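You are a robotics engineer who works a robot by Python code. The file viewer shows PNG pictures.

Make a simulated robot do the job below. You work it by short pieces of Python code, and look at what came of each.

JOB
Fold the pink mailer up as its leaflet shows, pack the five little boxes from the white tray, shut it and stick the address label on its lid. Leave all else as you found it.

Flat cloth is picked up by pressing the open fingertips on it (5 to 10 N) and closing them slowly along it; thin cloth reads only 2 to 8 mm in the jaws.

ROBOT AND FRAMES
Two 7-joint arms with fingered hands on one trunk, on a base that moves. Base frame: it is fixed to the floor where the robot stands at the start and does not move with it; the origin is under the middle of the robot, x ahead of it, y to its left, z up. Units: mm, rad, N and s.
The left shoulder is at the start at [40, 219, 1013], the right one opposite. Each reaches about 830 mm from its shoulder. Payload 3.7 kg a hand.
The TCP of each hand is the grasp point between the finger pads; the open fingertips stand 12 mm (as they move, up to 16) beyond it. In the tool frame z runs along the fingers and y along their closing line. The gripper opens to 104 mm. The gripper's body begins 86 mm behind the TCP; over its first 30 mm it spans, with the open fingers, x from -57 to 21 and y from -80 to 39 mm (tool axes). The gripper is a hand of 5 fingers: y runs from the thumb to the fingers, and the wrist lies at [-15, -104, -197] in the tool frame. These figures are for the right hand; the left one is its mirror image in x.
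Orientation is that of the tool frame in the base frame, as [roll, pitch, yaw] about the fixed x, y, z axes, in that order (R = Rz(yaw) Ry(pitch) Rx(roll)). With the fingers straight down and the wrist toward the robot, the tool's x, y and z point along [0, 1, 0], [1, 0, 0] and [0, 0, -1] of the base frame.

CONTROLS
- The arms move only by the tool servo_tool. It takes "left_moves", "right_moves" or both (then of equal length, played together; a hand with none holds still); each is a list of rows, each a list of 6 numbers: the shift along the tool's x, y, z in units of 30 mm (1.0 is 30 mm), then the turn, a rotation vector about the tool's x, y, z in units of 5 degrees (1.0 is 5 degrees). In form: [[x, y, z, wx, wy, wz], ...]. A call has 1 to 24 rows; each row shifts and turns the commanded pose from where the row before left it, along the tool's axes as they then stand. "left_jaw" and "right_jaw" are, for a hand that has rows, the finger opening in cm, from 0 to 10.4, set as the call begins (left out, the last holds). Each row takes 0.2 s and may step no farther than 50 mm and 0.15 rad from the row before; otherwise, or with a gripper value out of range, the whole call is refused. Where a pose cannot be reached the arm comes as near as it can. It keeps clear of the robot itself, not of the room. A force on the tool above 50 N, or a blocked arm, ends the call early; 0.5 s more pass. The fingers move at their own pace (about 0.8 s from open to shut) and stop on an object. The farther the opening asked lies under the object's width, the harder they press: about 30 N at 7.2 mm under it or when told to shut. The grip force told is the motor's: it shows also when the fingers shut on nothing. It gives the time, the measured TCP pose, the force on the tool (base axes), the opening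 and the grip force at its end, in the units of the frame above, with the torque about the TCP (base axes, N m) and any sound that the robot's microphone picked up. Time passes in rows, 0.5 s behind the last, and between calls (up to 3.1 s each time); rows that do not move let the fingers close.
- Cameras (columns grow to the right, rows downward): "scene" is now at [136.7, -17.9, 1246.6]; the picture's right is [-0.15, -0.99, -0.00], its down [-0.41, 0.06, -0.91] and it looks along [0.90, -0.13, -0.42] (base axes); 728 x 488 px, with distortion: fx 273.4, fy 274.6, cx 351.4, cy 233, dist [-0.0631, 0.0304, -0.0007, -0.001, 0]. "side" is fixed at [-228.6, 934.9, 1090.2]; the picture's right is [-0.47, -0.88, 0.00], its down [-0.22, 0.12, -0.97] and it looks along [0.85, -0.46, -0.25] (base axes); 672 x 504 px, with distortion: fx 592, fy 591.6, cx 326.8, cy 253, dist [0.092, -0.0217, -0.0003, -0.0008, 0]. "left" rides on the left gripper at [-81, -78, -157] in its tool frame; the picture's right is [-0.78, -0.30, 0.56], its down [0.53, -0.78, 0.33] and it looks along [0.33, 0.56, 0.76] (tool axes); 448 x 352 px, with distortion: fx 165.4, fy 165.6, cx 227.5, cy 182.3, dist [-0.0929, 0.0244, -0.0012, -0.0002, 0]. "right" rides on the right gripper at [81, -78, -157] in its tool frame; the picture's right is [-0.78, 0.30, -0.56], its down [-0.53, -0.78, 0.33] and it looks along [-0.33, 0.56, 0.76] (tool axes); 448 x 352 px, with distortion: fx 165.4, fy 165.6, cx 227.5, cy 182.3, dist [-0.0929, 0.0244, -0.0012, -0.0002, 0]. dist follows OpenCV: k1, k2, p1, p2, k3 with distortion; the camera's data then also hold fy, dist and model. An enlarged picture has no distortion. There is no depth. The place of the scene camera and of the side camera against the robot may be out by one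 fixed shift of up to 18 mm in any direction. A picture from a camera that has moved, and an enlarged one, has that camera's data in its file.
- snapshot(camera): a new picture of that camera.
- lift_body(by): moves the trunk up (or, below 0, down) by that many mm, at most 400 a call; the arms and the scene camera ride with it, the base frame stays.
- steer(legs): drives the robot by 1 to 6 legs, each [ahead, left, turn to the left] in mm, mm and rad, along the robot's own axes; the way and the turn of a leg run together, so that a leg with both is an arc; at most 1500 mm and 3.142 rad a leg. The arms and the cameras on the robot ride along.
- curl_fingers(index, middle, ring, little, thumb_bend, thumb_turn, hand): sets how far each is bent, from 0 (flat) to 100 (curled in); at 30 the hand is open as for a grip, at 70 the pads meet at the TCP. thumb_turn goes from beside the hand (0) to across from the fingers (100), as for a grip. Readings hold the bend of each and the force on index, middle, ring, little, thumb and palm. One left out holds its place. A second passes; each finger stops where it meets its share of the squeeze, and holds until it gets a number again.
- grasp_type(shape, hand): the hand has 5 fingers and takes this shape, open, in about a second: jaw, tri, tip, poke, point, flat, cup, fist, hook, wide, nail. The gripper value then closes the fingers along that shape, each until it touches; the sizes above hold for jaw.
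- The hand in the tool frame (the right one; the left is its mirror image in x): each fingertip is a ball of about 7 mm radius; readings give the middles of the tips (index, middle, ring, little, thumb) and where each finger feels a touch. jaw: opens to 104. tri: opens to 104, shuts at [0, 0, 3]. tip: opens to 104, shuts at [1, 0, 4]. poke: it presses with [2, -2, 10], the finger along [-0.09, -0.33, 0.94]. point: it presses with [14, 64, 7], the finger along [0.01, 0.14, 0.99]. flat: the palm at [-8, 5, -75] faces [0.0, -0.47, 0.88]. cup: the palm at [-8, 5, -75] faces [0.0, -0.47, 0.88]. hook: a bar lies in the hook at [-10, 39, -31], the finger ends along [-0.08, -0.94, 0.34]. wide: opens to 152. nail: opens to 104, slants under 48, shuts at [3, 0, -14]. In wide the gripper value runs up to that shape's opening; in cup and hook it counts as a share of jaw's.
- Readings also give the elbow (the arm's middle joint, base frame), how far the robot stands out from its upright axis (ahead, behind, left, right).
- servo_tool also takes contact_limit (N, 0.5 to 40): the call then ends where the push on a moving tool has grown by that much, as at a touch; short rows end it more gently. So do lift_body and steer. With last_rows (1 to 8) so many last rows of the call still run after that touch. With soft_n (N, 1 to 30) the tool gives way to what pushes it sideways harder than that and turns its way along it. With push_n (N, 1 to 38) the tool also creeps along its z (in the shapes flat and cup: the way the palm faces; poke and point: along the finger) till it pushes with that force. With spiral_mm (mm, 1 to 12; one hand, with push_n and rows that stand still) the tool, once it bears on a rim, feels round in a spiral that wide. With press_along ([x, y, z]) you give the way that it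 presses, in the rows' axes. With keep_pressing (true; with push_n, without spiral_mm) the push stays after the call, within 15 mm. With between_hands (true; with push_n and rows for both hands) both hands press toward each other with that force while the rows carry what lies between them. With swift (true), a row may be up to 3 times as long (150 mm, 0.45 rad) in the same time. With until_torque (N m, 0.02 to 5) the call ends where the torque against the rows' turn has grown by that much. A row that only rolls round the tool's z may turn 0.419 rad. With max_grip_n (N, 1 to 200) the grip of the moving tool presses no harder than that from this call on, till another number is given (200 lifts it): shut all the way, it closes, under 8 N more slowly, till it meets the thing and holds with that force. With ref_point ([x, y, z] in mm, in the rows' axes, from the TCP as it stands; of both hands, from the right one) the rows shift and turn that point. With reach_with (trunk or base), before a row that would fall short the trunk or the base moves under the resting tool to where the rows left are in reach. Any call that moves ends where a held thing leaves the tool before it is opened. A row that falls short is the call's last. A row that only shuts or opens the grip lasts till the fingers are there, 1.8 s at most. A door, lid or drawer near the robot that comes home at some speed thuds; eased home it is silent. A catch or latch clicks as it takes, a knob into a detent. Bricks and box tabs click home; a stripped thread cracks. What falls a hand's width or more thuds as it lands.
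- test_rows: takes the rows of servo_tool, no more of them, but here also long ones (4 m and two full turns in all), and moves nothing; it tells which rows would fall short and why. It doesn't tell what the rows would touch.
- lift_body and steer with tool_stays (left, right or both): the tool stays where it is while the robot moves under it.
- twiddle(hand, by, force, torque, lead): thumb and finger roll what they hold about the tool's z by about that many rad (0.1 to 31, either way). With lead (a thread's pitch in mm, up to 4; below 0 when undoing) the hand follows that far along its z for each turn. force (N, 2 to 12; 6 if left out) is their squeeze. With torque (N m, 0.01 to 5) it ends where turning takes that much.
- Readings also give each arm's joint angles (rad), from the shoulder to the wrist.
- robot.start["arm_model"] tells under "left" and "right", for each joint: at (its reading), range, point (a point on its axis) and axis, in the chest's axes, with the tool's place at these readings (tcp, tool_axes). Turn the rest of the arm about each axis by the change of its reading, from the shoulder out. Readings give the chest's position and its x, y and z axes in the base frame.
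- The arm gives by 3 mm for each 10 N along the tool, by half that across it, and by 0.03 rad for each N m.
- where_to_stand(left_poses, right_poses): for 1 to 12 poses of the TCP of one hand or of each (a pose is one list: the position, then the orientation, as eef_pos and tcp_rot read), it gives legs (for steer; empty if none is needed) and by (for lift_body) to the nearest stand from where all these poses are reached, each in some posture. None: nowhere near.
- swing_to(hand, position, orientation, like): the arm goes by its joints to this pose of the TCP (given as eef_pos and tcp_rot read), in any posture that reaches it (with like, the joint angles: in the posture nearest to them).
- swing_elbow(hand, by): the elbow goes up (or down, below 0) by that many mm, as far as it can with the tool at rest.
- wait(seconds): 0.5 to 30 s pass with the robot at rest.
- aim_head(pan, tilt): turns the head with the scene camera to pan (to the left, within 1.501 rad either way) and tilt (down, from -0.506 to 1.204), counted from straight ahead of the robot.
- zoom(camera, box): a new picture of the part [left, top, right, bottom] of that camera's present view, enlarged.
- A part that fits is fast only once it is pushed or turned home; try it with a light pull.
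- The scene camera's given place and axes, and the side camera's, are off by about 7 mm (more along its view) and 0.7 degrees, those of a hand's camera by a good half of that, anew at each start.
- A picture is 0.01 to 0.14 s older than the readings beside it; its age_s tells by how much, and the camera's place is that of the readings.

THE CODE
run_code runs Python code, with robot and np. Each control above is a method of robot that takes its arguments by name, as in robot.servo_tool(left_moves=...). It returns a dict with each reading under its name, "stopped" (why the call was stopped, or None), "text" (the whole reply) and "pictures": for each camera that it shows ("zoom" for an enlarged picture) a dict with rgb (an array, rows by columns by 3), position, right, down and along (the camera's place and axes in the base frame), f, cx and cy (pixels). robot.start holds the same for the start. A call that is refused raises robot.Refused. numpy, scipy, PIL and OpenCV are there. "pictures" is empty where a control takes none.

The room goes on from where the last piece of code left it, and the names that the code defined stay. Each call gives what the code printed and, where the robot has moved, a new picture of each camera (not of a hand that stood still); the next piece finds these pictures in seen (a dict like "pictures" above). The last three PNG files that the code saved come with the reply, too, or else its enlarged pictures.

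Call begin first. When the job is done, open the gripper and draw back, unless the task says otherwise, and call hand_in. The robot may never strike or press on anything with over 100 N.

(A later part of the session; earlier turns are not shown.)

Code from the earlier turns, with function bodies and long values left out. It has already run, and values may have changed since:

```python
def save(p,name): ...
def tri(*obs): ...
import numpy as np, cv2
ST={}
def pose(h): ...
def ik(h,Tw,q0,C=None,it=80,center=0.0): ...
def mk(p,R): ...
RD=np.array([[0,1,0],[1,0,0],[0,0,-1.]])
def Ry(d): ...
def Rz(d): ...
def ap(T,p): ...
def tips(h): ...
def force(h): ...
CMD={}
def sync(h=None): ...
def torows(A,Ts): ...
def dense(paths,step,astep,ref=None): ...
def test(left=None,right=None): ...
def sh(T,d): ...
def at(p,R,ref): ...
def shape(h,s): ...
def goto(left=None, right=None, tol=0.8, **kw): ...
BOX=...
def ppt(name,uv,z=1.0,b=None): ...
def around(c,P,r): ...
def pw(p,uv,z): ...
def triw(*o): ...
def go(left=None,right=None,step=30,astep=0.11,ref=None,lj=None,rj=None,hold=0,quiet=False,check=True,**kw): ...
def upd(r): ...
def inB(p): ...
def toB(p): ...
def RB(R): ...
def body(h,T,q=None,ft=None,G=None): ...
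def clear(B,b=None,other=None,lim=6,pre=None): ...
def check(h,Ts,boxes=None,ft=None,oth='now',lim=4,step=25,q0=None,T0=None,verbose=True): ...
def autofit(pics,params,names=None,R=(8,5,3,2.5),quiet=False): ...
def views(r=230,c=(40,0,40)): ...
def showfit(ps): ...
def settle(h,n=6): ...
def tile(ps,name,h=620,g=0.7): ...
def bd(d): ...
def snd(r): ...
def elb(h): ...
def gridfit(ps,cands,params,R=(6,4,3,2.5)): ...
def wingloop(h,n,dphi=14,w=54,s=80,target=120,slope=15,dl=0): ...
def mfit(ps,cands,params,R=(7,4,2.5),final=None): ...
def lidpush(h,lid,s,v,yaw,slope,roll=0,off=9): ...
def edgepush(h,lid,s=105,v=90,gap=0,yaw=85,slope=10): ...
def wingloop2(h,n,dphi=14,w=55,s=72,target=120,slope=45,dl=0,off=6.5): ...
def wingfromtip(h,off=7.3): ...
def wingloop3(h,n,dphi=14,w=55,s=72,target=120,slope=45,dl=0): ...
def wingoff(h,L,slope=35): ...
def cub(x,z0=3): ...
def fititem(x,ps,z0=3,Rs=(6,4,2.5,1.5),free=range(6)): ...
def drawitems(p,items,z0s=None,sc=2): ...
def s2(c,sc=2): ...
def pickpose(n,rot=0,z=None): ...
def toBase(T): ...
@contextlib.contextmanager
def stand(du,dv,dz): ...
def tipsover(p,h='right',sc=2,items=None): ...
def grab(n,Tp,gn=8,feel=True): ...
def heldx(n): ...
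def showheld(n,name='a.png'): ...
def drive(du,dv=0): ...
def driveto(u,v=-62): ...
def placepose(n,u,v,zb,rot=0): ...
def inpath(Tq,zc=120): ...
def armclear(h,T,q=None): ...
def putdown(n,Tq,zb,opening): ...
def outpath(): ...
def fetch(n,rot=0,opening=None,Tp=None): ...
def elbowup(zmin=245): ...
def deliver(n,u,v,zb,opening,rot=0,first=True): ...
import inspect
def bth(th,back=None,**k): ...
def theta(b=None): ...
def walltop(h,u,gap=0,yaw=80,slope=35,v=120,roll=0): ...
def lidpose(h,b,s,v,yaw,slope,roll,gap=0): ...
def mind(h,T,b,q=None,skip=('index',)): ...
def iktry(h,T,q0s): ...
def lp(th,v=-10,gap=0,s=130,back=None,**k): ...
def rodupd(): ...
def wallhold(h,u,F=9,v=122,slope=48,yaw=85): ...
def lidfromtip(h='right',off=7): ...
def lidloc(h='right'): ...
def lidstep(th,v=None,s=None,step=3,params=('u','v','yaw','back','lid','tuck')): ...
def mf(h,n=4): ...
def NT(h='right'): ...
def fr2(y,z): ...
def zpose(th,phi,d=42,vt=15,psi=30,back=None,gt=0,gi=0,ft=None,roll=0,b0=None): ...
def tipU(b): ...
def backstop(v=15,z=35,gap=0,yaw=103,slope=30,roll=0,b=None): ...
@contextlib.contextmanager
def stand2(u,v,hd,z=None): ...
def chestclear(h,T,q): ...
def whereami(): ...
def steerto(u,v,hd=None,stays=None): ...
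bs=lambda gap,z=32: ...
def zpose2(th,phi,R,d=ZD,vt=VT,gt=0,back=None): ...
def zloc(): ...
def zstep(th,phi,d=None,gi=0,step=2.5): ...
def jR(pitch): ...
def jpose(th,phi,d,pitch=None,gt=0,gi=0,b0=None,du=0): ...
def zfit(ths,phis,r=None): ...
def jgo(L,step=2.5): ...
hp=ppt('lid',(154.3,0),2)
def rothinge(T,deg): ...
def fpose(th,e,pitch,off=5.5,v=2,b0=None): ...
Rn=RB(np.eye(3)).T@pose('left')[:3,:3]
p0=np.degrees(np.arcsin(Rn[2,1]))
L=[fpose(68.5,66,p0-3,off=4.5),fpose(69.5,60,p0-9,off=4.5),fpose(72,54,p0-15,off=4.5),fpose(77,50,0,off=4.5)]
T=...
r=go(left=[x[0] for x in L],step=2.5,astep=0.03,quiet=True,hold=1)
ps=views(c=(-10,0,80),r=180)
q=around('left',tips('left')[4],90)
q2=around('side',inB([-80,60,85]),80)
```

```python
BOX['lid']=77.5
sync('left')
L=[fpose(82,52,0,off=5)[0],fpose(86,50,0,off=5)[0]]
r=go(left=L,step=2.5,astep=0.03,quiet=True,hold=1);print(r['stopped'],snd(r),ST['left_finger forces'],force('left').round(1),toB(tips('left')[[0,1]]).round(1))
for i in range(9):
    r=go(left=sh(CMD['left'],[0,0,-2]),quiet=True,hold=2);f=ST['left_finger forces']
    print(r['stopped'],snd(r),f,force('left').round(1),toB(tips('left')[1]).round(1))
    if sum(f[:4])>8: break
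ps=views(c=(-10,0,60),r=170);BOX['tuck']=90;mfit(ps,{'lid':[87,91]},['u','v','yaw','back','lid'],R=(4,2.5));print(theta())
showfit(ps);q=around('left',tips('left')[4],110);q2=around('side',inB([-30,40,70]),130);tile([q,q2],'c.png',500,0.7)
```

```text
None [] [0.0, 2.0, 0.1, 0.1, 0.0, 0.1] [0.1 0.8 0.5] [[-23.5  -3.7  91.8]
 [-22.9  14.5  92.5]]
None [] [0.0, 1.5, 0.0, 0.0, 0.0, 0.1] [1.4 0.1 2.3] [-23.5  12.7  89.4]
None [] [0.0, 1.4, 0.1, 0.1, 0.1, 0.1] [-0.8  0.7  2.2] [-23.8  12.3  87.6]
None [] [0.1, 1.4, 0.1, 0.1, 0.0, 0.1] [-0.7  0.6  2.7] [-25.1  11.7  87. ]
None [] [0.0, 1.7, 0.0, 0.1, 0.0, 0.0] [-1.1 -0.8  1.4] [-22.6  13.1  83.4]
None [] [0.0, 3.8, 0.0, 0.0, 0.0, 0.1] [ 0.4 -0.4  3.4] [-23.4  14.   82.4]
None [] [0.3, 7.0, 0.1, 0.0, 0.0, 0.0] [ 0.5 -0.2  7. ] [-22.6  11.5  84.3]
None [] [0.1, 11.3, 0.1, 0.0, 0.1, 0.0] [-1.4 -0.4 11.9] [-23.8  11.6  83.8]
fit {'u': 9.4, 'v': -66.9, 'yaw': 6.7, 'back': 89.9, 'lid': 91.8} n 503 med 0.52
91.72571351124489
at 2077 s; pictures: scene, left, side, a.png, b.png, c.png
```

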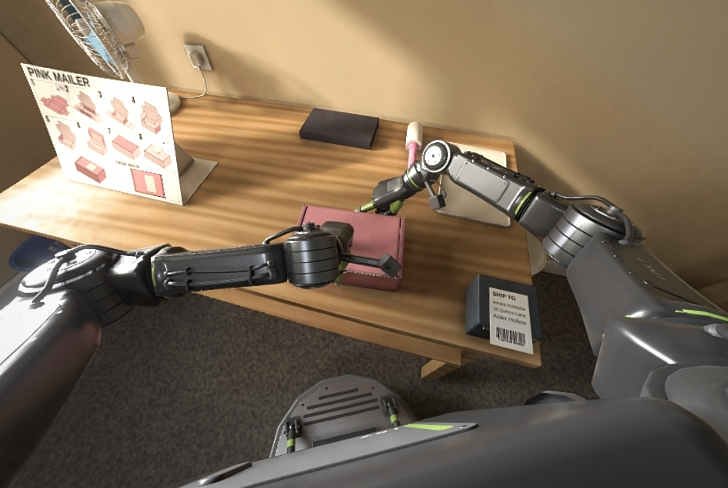

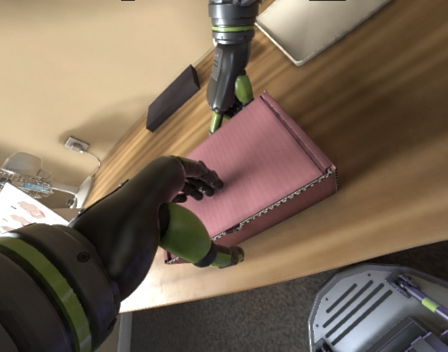

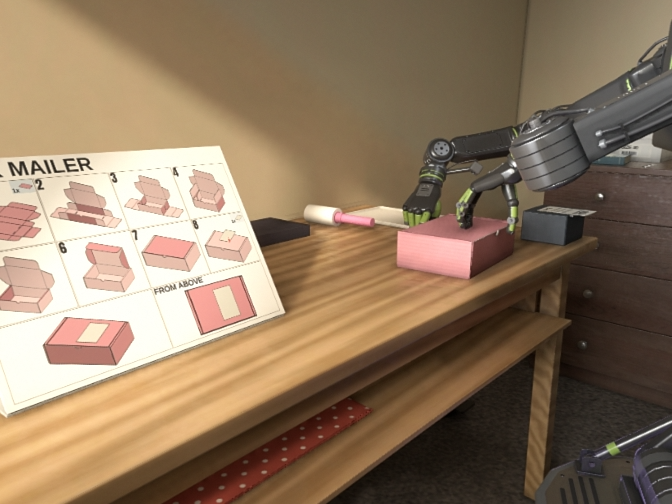

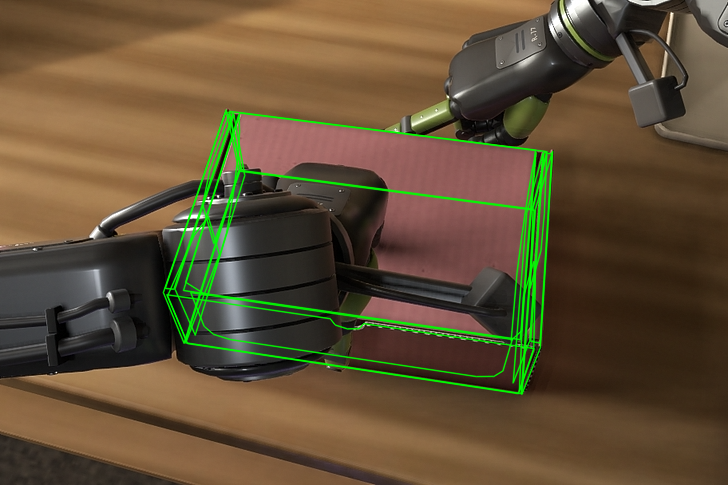

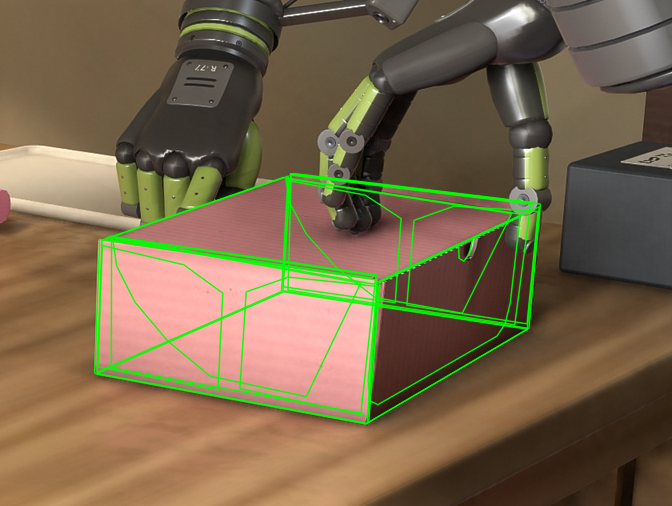

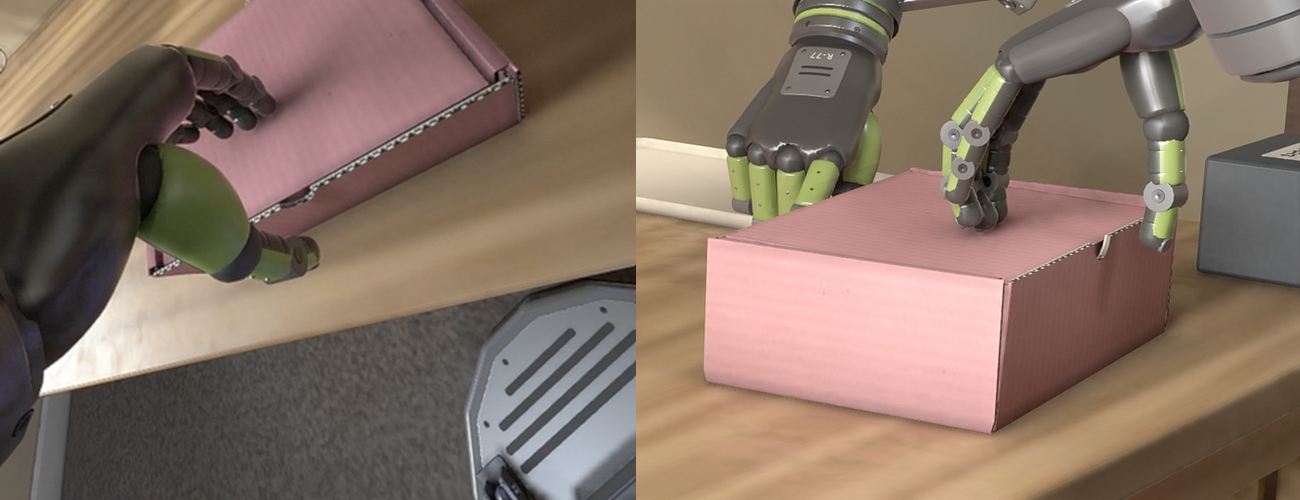

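```python
upd(robot.wait(seconds=4))
T=CMD['left'].copy()
for dz in(6,10,14,18,24,34):
    r=go(left=sh(T,[0,0,dz]),step=2,quiet=True,hold=1);print(dz,ST['left_finger forces'][:3],toB(tips('left')[1]).round(1),snd(r))
sync('left');goto(left=[sh(CMD['left'],[0,0,30]),sh(CMD['left'],[-30,60,70])],step=12)
sync('right');goto(right=[sh(CMD['right'],bd([20,0,0])),sh(CMD['right'],bd([25,-10,110]))],step=10)
ps=views(c=(-10,0,60),r=170);mfit(ps,{'lid':[85,88,91]},['u','v','yaw','back','lid'],R=(4,2.5),final=['u','v','yaw','back','lid','front']);print(theta())
save(ps[0],'a.png');save(ps[1],'b.png')
```

```text
6 [0.1, 2.6, 0.0] [-21.2  11.6  81.5] []
10 [0.0, 0.0, 0.0] [-21.9  12.6  85.9] []
14 [0.0, 0.1, 0.0] [-22.7  11.6  91.2] []
18 [0.0, 0.0, 0.0] [-21.3  12.3  93.7] []
24 [0.1, 0.1, 0.0] [-23.8  10.6 100.1] []
34 [0.0, 0.1, 0.0] [-20.9  12.  111.2] []
fit {'u': 10.1, 'v': -67.1, 'yaw': 6.7, 'back': 90.8, 'lid': 91.3, 'front': 87.9} n 665 med 0.55
92.08237960633215
at 2095 s; pictures: scene, right, left, side, a.png, b.png
```

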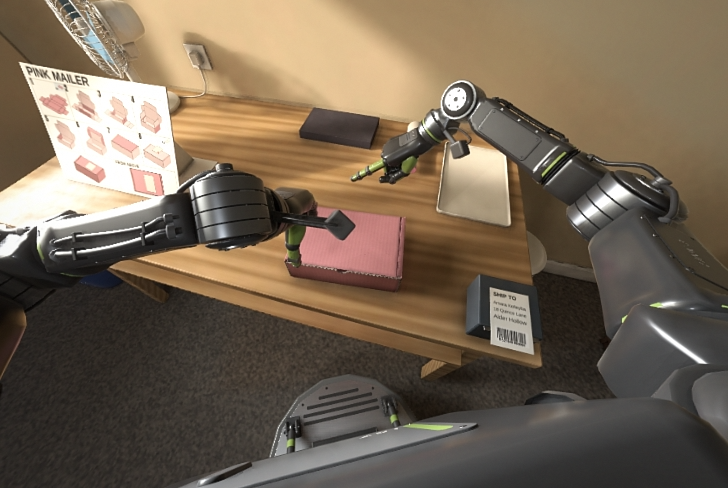

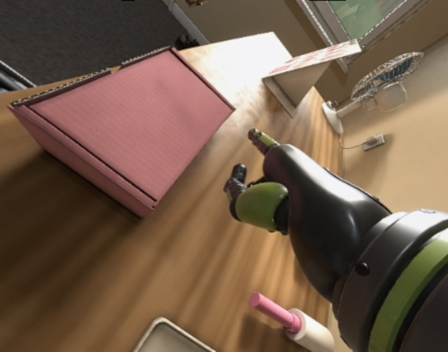

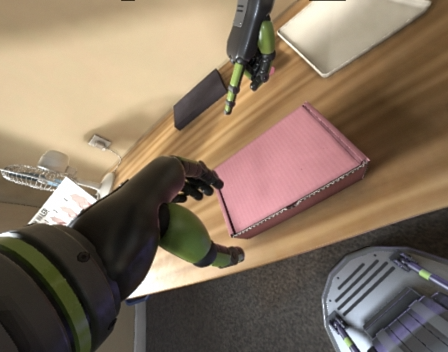

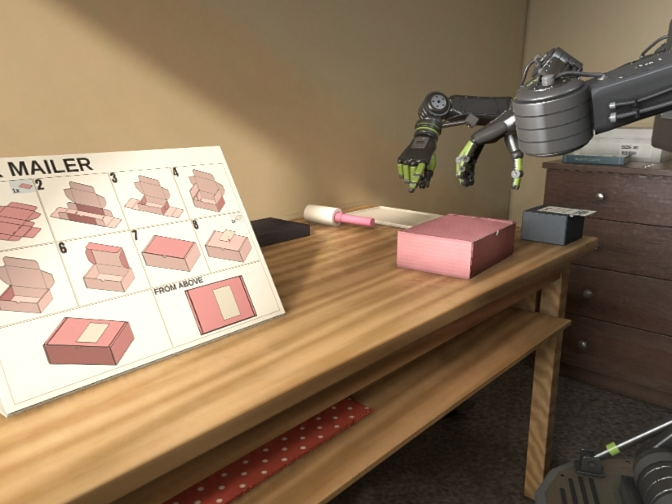

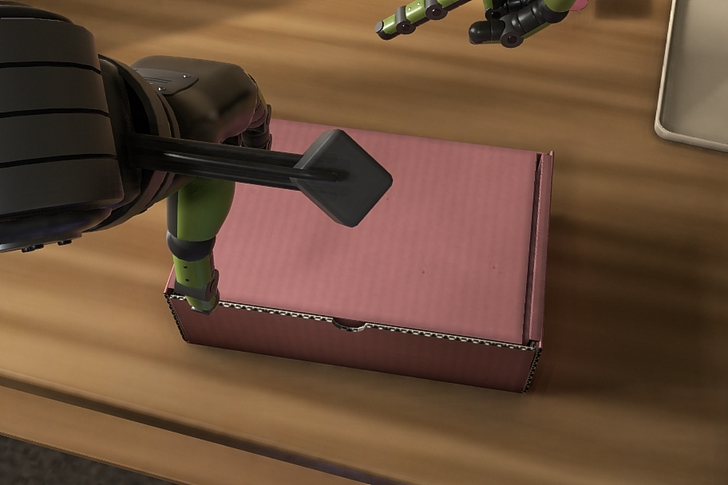

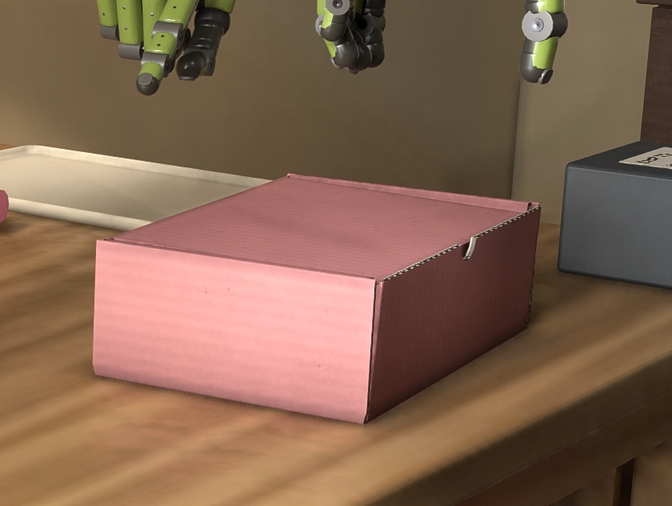

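```python
p=around('scene',[-80,-420,70],110);save(p,'a.png')
q=robot.zoom(camera='side',box=[150,190,290,340])['pictures']['zoom'];save(q,'b.png')
q=robot.zoom(camera='side',box=[515,190,610,260])['pictures']['zoom'];save(q,'c.png')
```

```text
at 2095 s; pictures: a.png, b.png, c.png
```

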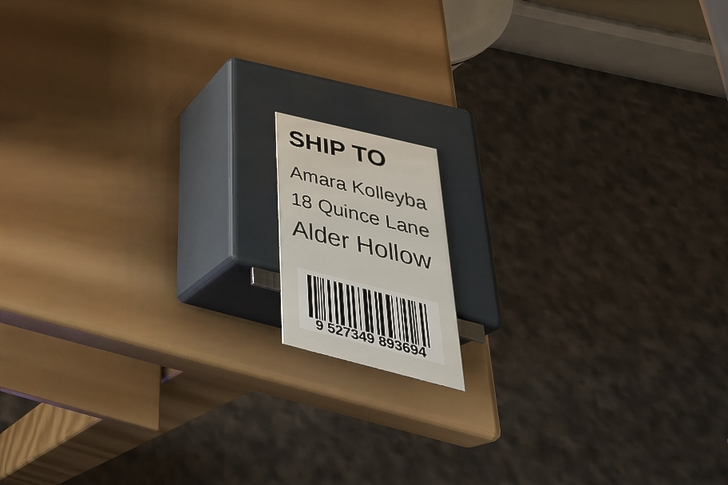

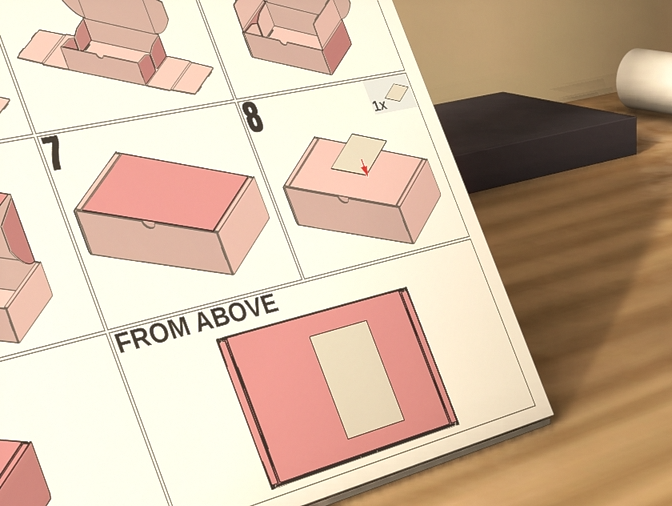

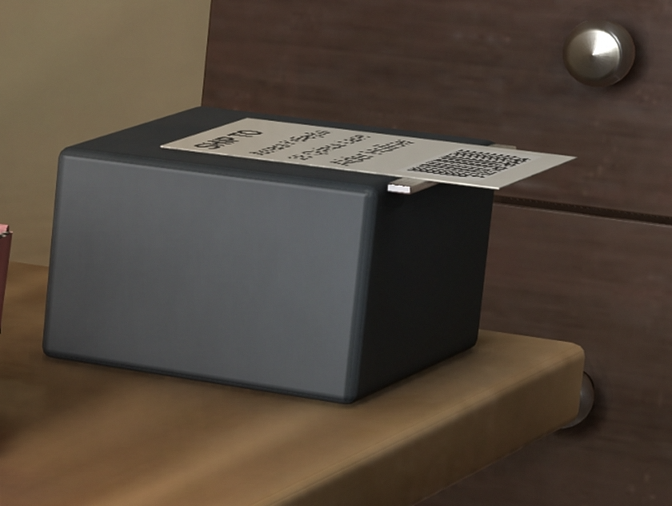

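```python
q=robot.zoom(camera='side',box=[178,268,262,342])['pictures']['zoom'];save(q,'a.png');QL=q;print(q['rgb'].shape)
q=robot.zoom(camera='side',box=[38,308,140,376])['pictures']['zoom'];save(q,'b.png')
q=robot.zoom(camera='side',box=[196,212,260,268])['pictures']['zoom'];save(q,'c.png')
```

```text
(506, 672, 3)
at 2095 s; pictures: a.png, b.png, c.png
```

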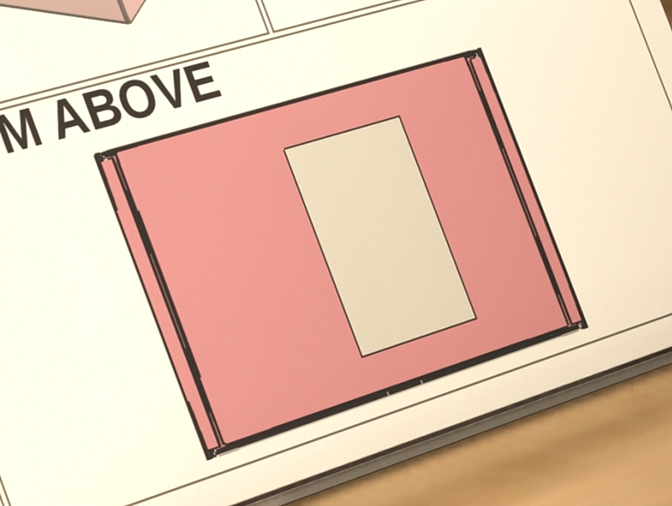

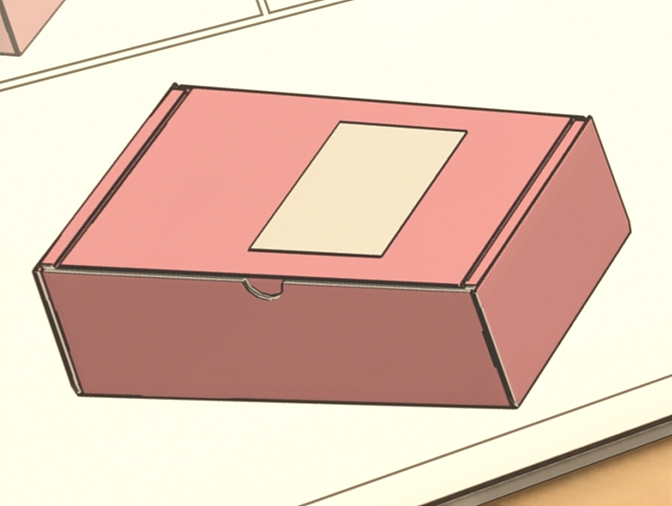

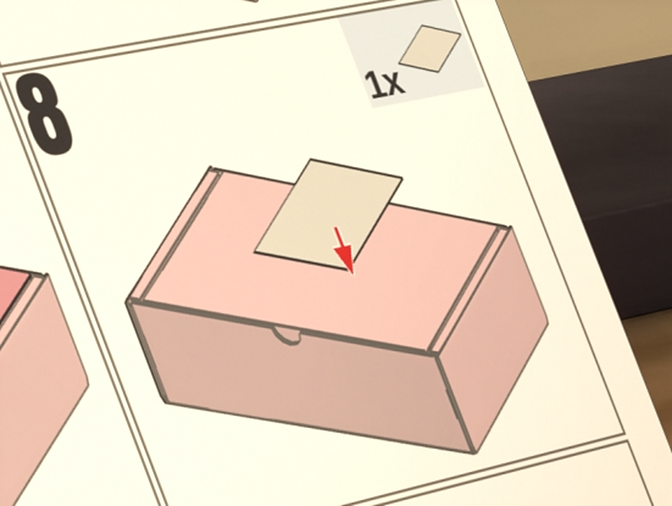

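```python
import cv2
srcp=np.float32([[95,153.5],[481.5,47.5],[586.5,327],[207,460]]);dst=np.float32([[81.3,122.5],[81.3,-122.5],[-81.3,-122.5],[-81.3,122.5]])
Hh=cv2.getPerspectiveTransform(srcp,dst)
lab=cv2.perspectiveTransform(np.float32([[[285,149],[400,116],[476,318],[362,356]]]),Hh)[0];print(lab.round(1),lab.mean(0))
pa=around('scene',[-85,-417,76],75);pb=around('side',[-85,-417,76],75)
save(pa,'a.png');save(pb,'b.png');PA,PB=pa,pb;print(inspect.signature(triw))
```

```text
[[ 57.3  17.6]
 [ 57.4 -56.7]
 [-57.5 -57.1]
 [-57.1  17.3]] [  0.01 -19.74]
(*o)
at 2095 s; pictures: a.png, b.png
```

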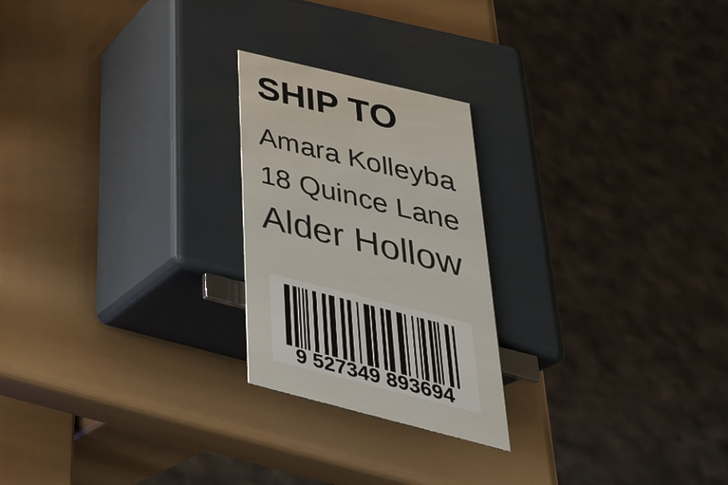

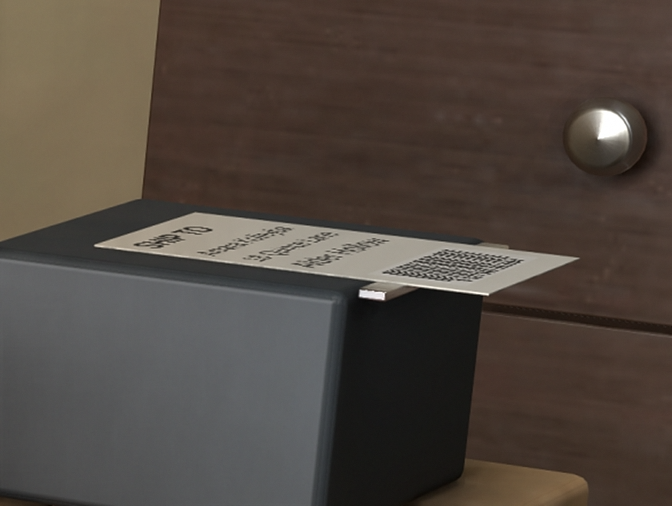

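```python
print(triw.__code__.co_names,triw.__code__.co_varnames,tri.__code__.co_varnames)
pts={'FL':((237.5,50.5),(94,245)),'FR':((470.5,102.5),(195,212)),'NR':((511,451),(580,258)),'NL':((248,382),(488,295)),'barN':((203,298),(385,292)),'barF':((204,273),(360,291))}
LAB={}
for k,(a,b_) in pts.items():
    try: o=triw((PA,a),(PB,b_))
    except Exception as e: print(e);break
    print(k,o,np.round(pw(PA,a,76.5),1))
```

```text
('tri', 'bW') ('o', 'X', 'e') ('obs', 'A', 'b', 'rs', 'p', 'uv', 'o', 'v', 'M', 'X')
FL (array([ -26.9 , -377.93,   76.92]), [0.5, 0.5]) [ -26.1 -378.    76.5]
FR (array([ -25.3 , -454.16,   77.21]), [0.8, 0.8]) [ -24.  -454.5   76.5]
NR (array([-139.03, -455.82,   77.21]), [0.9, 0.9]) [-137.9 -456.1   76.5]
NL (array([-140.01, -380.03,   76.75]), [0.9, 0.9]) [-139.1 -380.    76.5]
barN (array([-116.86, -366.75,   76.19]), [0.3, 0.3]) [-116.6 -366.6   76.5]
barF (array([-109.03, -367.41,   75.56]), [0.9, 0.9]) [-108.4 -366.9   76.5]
at 2095 s; pictures: none, as the robot has not moved
```

```python
def labR(up,pitch=0,yaw=0):
    # tool z forward; up=+1 fingers above, -1 thumb above
    z=np.array([1.,0,0]);y=np.array([0,0,float(up)]);return Rz(yaw)@Ry(pitch)@np.c_[np.cross(y,z),y,z]
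def tritips(w): 
    w=w/2+7.2;return [[8.3,w,3.7],[-8.7,w,3.7],[-23,-6.7,-56],[-35.7,-7.7,-62],[0,-w,3]]
rng=np.random.default_rng(0);RG=np.array(robot.start['arm_model']['right']['range'])
def bestik(h,T,n=25):
    out=[]
    for i in range(n):
        q0=RG[:,0]+(RG[:,1]-RG[:,0])*(0.2+0.6*rng.random(7))
        q,e,e2=ik(h,T,q0,center=0.3)
        if e<1 and e2<1: out.append((round(float(np.minimum(q-RG[:,0],RG[:,1]-q).min()),2),q.round(2)))
    out.sort(key=lambda x:-x[0]);return out
for up in(1,-1):
    Tp=at([-131,-417,77],labR(up,0,1),[0,0,3.5])
    for al in(12,16,20):
        far=inB([57,-19.7,79]);R=labR(up,al,BOX['yaw']);Tq=at(far-R[:,2]*105.5,R,[0,0,3.5])
        print(up,al,{'/'.join(k):round(float(v),1) for k,v in clear(body('right',Tq,None,tritips(0)),lim=12).items()})
    print('pick',{'/'.join(k):round(float(v),1) for k,v in clear(body('right',Tp,None,tritips(24)),lim=25).items() if k[1]!='disp'})
    R=labR(up,16,BOX['yaw']);Tq=at(far-R[:,2]*105.5,R,[0,0,3.5])
    for (u,v,hd,z) in((-560,-130,0,409),(-620,-130,0,409),(-600,-130,0,280)):
        with stand2(u,v,hd,z):
            a=bestik('right',Tp,12);b_=bestik('right',Tq,12)
            print('  ',u,v,z,'pick',a[:1],'place',b_[:1])
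```

```text
1 12 {'thumb/front': -7.8, 'thumb/lid': -1.7, 'thumb/tuck': -0.7}
1 16 {'thumb/front': 0.5, 'thumb/lid': 7.1, 'thumb/tuck': 7.8}
1 20 {'thumb/front': 10.0}
pick {}
   -560 -130 409 pick [(0.59, array([-0.04,  0.74, -0.83,  1.44,  1.04,  1.42, -0.46]))] place [(0.53, array([ 0.32,  0.13, -1.06,  1.41, -1.75, -0.99,  1.97]))]
   -620 -130 409 pick [(0.58, array([-0.11,  0.18,  0.04,  1.29,  0.09,  1.02,  0.12]))] place [(0.55, array([ 0.72,  0.15, -1.5 ,  1.2 ,  1.81,  1.24, -1.04]))]
   -600 -130 280 pick [(0.64, array([-0.28,  0.36,  0.  ,  1.87,  0.46,  0.64, -0.14]))] place [(0.65, array([ 0.72,  0.25, -1.28,  1.68,  1.97,  1.15, -1.51]))]
-1 12 {'index/front': -4.1, 'middle/front': -7.9, 'ring/front': 4.2, 'index/lid': 1.8, 'middle/lid': -7.2, 'ring/lid': 10.0, 'index/tuck': 2.8, 'middle/tuck': -6.2, 'ring/tuck': 10.4}
-1 16 {'index/front': 5.6, 'middle/front': -6.0, 'index/lid': 11.0, 'middle/lid': 0.8, 'index/tuck': 12.0, 'middle/tuck': 1.5}
-1 20 {'middle/front': 3.6, 'middle/lid': 9.8, 'middle/tuck': 10.7}
pick {}
   -560 -130 409 pick [(0.27, array([ 0.28,  1.2 , -1.11,  2.24, -0.24, -0.97, -1.61]))] place [(0.58, array([ 1.17,  0.18, -1.59,  1.68,  0.52, -1.43, -1.68]))]
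   -620 -130 409 pick [(0.43, array([ 0.85,  1.15, -1.59,  2.08, -0.12, -0.93, -1.5 ]))] place [(0.54, array([ 1.23,  0.14, -1.59,  1.45,  0.61, -1.27, -1.79]))]
   -600 -130 280 pick [(0.1, array([ 0.31,  1.2 , -0.61,  2.41,  0.33, -1.16, -2.03]))] place [(0.58, array([ 1.55,  0.18, -1.6 ,  1.65,  0.91, -1.42, -1.73]))]
at 2095 s; pictures: none, as the robot has not moved
```

```python
sync('left');sync('right')
goto(right=sh(CMD['right'],[-30,-60,90]),step=15)
goto(left=sh(CMD['left'],[0,70,30]),step=15)
steerto(-590,-150,0)
r=robot.aim_head(pan=-0.15,tilt=0.85);upd(r)
print(tips('left')[0].round(0),tips('right')[0].round(0),ST['left_joint angles'],ST['right_joint angles'])
shape('right','tri');shape('left','poke');upd(robot.wait(seconds=2));settle('right');settle('left');sync('left');sync('right')
go(right=CMD['right'],rj=26,hold=5,quiet=True);settle('right')
print(ST['right_fingertips'],ST['right_width'],ST['left_fingertips'])
Tpk=at([-130.5,-417.8,77],labR(-1,0,0.95),[0,0,3.5])
Tpre=sh(Tpk,[-70,0,25])
Tm=mk([-120,-400,215],Rz(45)@Ry(-35)@RD)
q,res=check('right',[Tm,sh(Tpre,[15,0,70]),Tpre,Tpk],lim=20,verbose=True)
```

```text
steer None [] [-592.7 -153.6   -0.2]
[-130. -111.  212.] [ -86. -314.  236.] [1.29, 0.651, -1.234, 2.211, 0.904, -1.548, 1.089] [1.204, 0.976, -1.019, 1.525, 1.817, -1.389, -0.853]
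[[8.8, 19.9, 3.6], [-8.8, 19.8, 4.1], [-24.2, -6.9, -56.7], [-36.1, -7.4, -61.7], [-0.4, -21.8, 3.2]] 26.1 [[-2.1, 0.9, 2.3], [9.4, -3.6, -47.9], [24.9, -7.3, -54.8], [37.2, -9.5, -61.2], [-6.5, -3.3, -41.2]]
0 q [ 0.58  1.4  -0.8   1.99  2.26 -0.3  -0.96] margin 0.52  {}
1 q [ 1.75  1.13 -2.54  2.48 -0.11 -1.19 -1.19] margin 0.03 IKERR 18 {}
2 q [ 1.49  1.05 -2.54  2.41 -0.32 -1.29 -1.05] margin 0.03 IKERR 7 {}
3 q [ 1.5   0.93 -2.46  2.17 -0.21 -1.13 -1.01] margin 0.06  {'index/disp': -16.9, 'middle/disp': -17.2}
at 2114 s; pictures: scene, right, left, side
```

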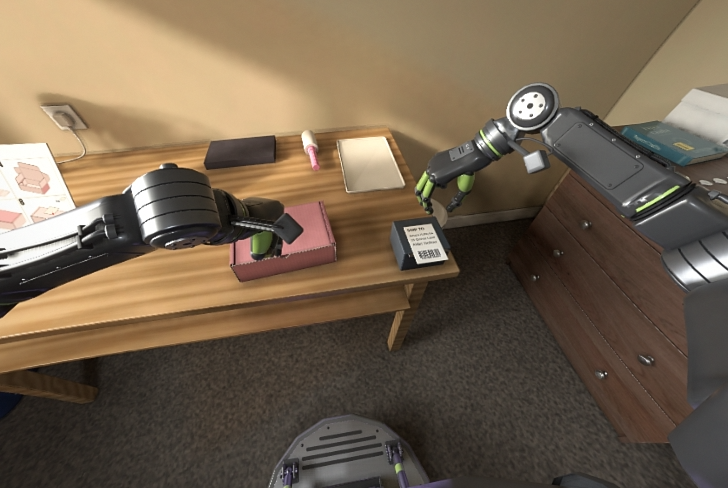

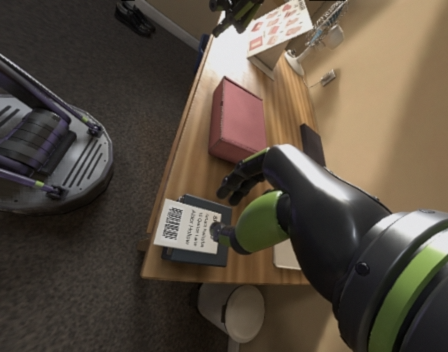

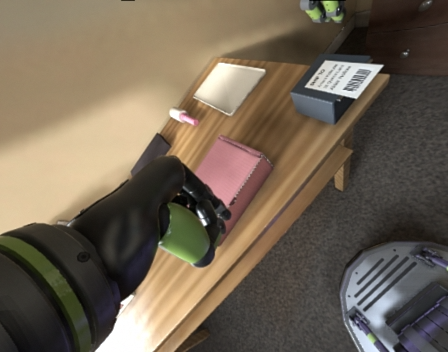

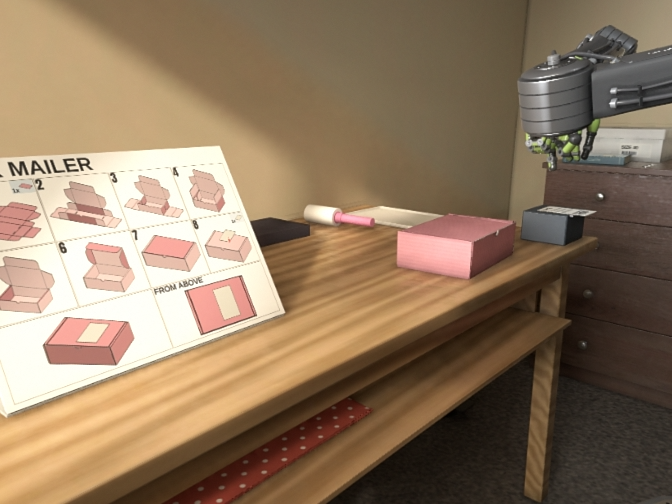

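```python
PK=np.array([-2.,-1.,9.3])
goto(left=at([-70,130,200],Rz(-45)@RD,PK),step=18,astep=0.06)
steerto(-655,-150,0)
sync('right')
T1=mk([-150,-400,230],labR(-1,25,10));T2=sh(Tpk,[-60,0,60]);Tpre=sh(Tpk,[-45,0,0])
q,res=check('right',[T1,T2,Tpre,Tpk],lim=20,verbose=True)
print(bestik('right',T1,15)[:4])
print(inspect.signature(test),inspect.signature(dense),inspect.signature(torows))
```

```text
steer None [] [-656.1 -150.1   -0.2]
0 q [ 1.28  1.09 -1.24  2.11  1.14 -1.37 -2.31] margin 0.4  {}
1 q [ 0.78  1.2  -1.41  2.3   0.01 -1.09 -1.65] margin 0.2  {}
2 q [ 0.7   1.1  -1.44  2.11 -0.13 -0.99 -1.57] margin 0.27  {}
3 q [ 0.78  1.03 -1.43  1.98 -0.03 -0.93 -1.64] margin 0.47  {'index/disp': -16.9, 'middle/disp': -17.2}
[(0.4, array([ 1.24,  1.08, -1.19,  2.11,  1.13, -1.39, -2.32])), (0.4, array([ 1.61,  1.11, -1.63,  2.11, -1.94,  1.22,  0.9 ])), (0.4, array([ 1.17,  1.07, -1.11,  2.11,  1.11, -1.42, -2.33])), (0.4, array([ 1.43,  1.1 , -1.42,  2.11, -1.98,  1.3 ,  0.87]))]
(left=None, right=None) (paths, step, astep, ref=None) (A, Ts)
at 2120 s; pictures: scene, right, left, side
```

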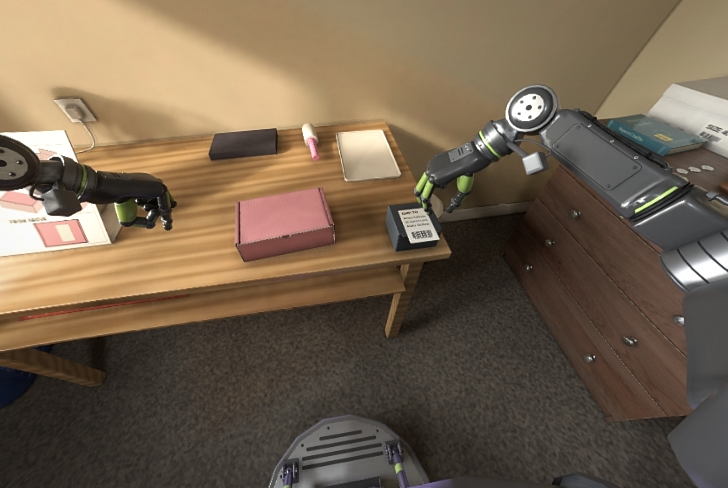

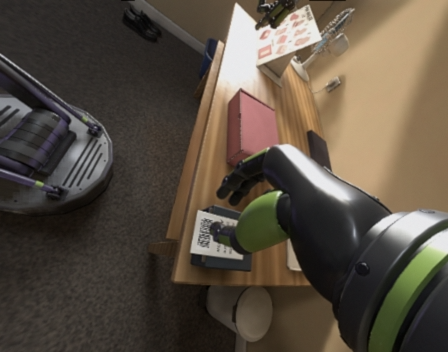

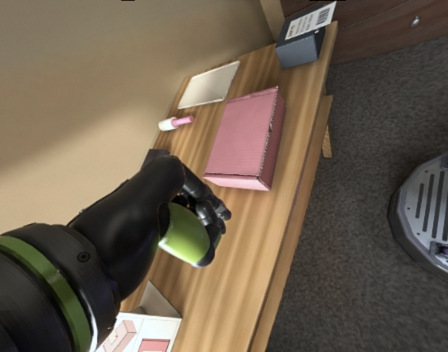

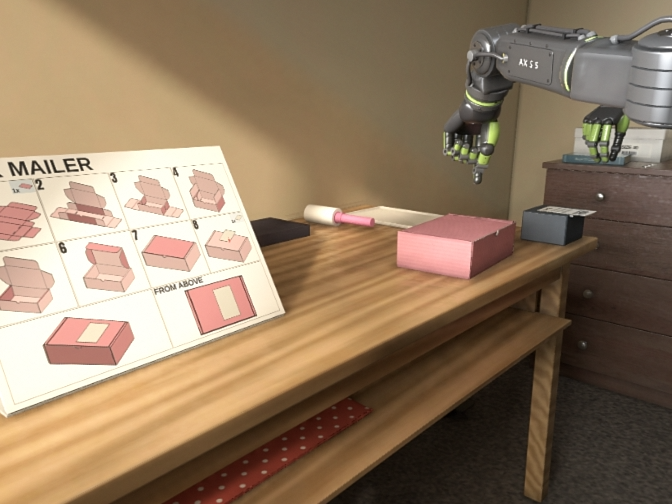

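```python
print(np.round(pw(seen['scene'],(612,418),-750)),np.round(pw(seen['scene'],(505,262),-750)))
r=goto(right=[T1,T2,sh(Tpk,[-28,0,0])],step=14,astep=0.07);print(ST['right_joint angles'],elb('right'),tips('right')[[0,1,4]].round(1))
P0=[-135,-417,77]
a=around('side',P0,60);b_=around('right',P0,70);c_=around('scene',P0,70)
save(a,'a.png');save(b_,'b.png');save(c_,'c.png')
```

```text
[ -559. -1273.  -750.] [  253. -1239.  -750.]
[0.703, 1.075, -1.4, 2.07, -0.093, -0.97, -1.613] [-506. -641.  284.] [[-157.9 -428.    58.8]
 [-157.6 -410.3   58.9]
 [-158.6 -418.7  100.5]]
at 2131 s; pictures: scene, right, side, a.png, b.png, c.png
```

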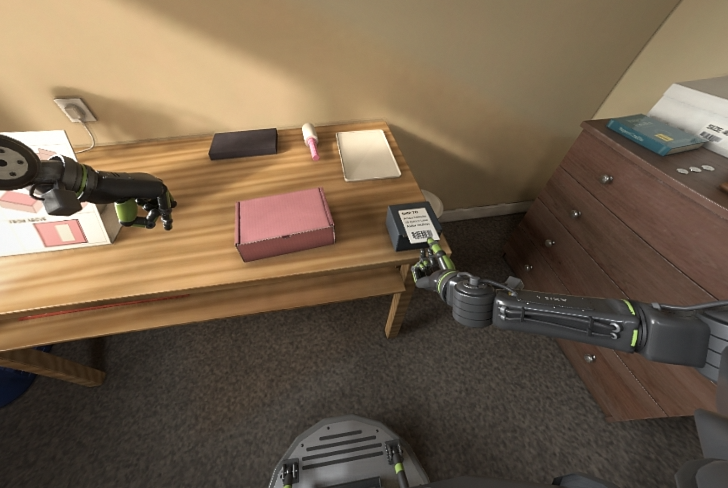

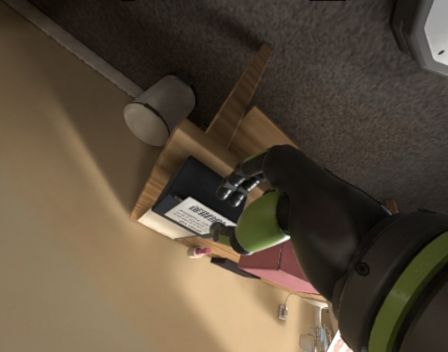

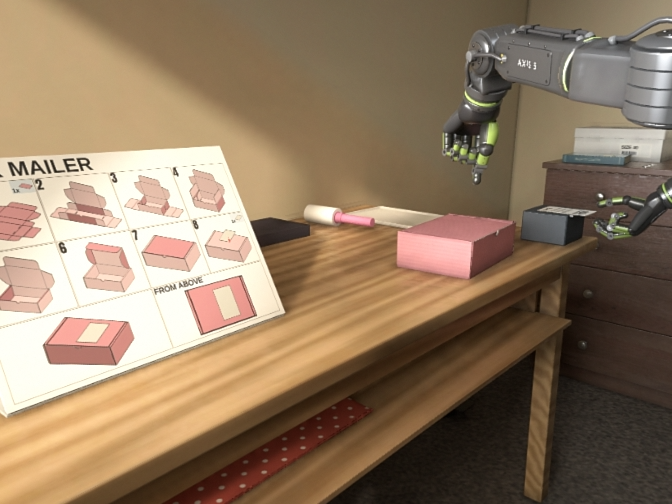

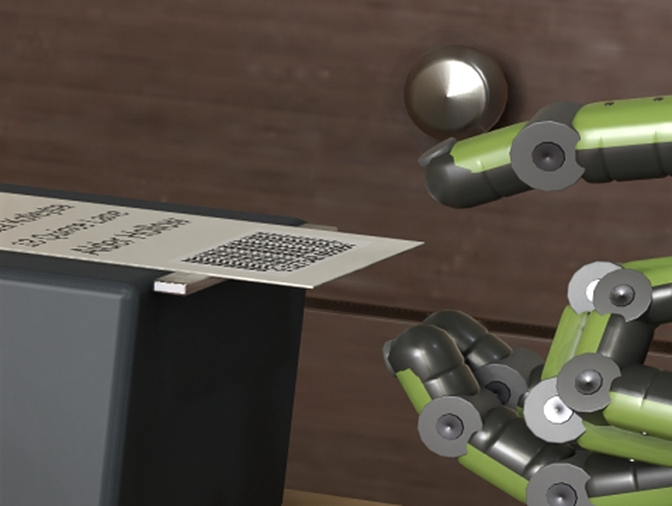

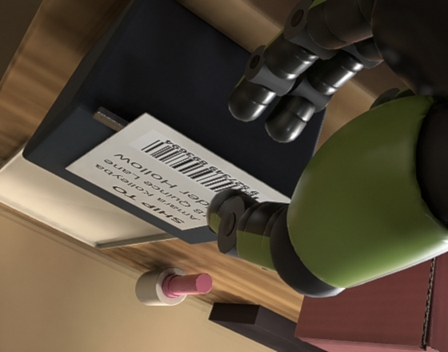

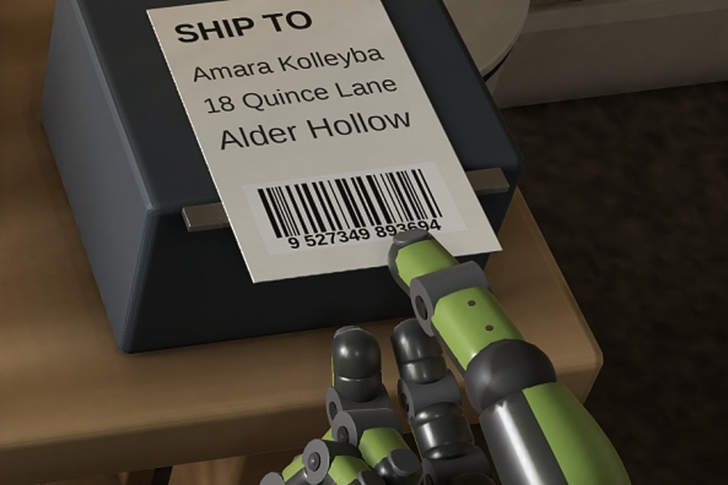

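```python
Tg=at([-130.0,-417.6,77.2],labR(-1,0,0.95),[0,-0.8,3.6])
r=goto(right=sh(Tg,[-12,0,0]),step=5,tol=0.5)
r=goto(right=Tg,step=3,tol=0.5,rj=14);settle('right')
print(tips('right')[[0,1,4]].round(1),ST['right_finger forces'],force('right').round(1))
a=around('side',P0,45);b_=around('right',P0,60);c_=around('scene',P0,60)
save(a,'a.png');save(b_,'b.png');save(c_,'c.png')
```

```text
[[-125.9 -427.1   60.2]
 [-126.  -408.5   60. ]
 [-127.6 -417.9   89.3]] [0.1, 0.1, 0.0, 0.0, 0.0, 0.1] [-0.9 -0.  -0.5]
at 2137 s; pictures: scene, right, side, a.png, b.png, c.png
```

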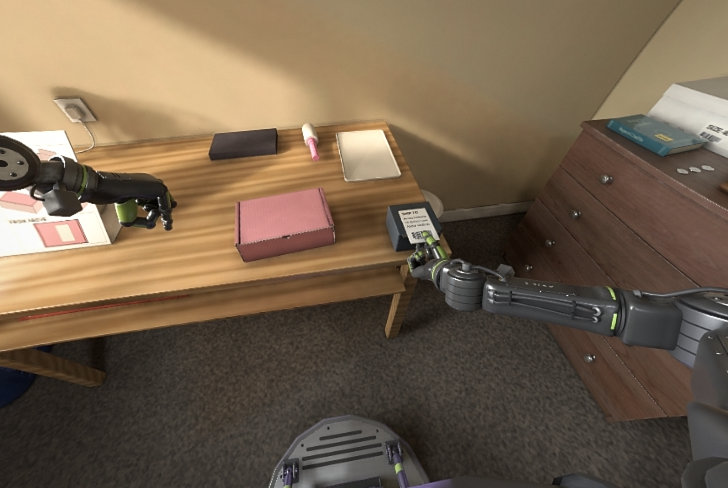

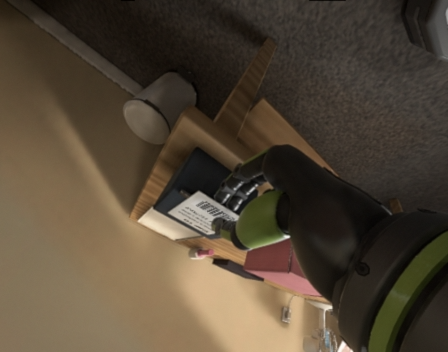

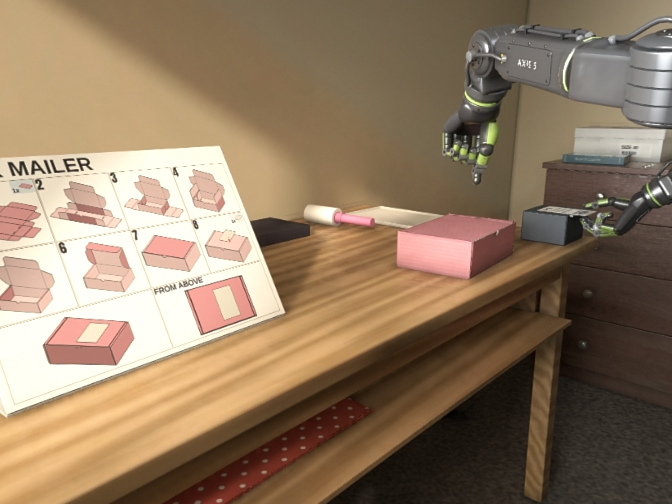

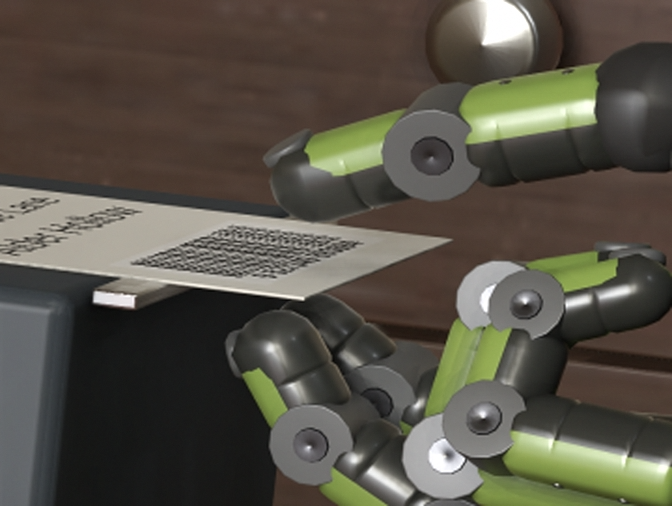

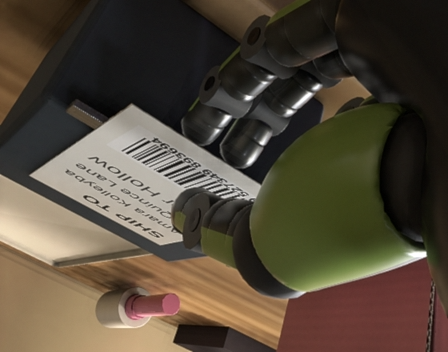

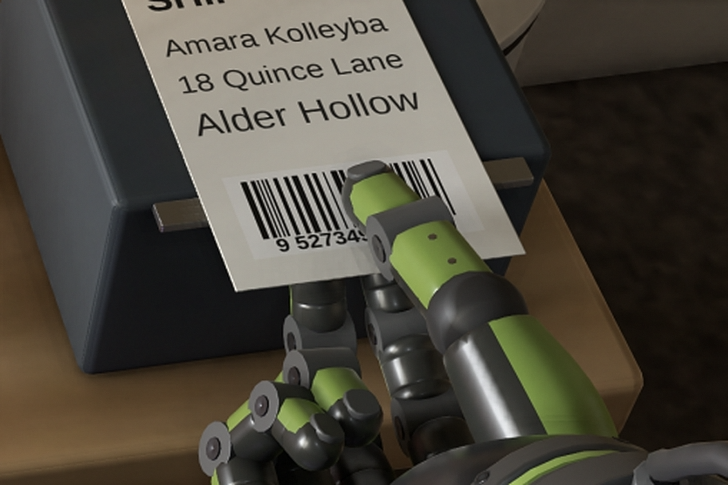

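```python
print(pose('right')[:3,3].round(1),Tg[:3,3].round(1))
r=goto(right=Tg,step=3,tol=0.5);upd(robot.wait(seconds=1.0));print(pose('right')[:3,3].round(1),tips('right')[[0,1,4]].round(1).tolist())
r=goto(right=Tg,step=3,tol=0.5);upd(robot.wait(seconds=1.0));print(pose('right')[:3,3].round(1),tips('right')[[0,1,4]].round(1).tolist())
if np.linalg.norm(pose('right')[:3,3]-Tg[:3,3])<2.2:
    sync('right')
    r=go(right=CMD['right'],rj=0,hold=8,max_grip_n=10,quiet=True);print(r['stopped'],snd(r),'w',ST['right_width'],ST['right_finger forces'],tips('right')[[0,1,4]].round(1).tolist(),mf('right').round(2))
a=around('side',P0,70);b_=around('right',P0,70);c_=around('scene',[-90,-417,77],90)
save(a,'a.png');save(b_,'b.png');save(c_,'c.png')
```

```text
[-130.3 -417.6   74.3] [-133.6 -417.7   76.4]
[-133.8 -415.9   76.5] [[-129.4, -425.3, 62.4], [-129.5, -406.7, 62.2], [-131.2, -416.2, 91.5]]
[-132.7 -416.1   76.5] [[-128.3, -425.6, 62.4], [-128.4, -407.0, 62.2], [-130.1, -416.4, 91.5]]
None [] w 0.4 [4.0, 4.0, 0.1, 0.1, 8.2, 0.1] [[-128.9, -424.9, 71.8], [-129.7, -406.3, 70.6], [-130.9, -416.1, 82.1]] [-0.02  0.34 -0.15]
at 2146 s; pictures: scene, right, side, a.png, b.png, c.png
```

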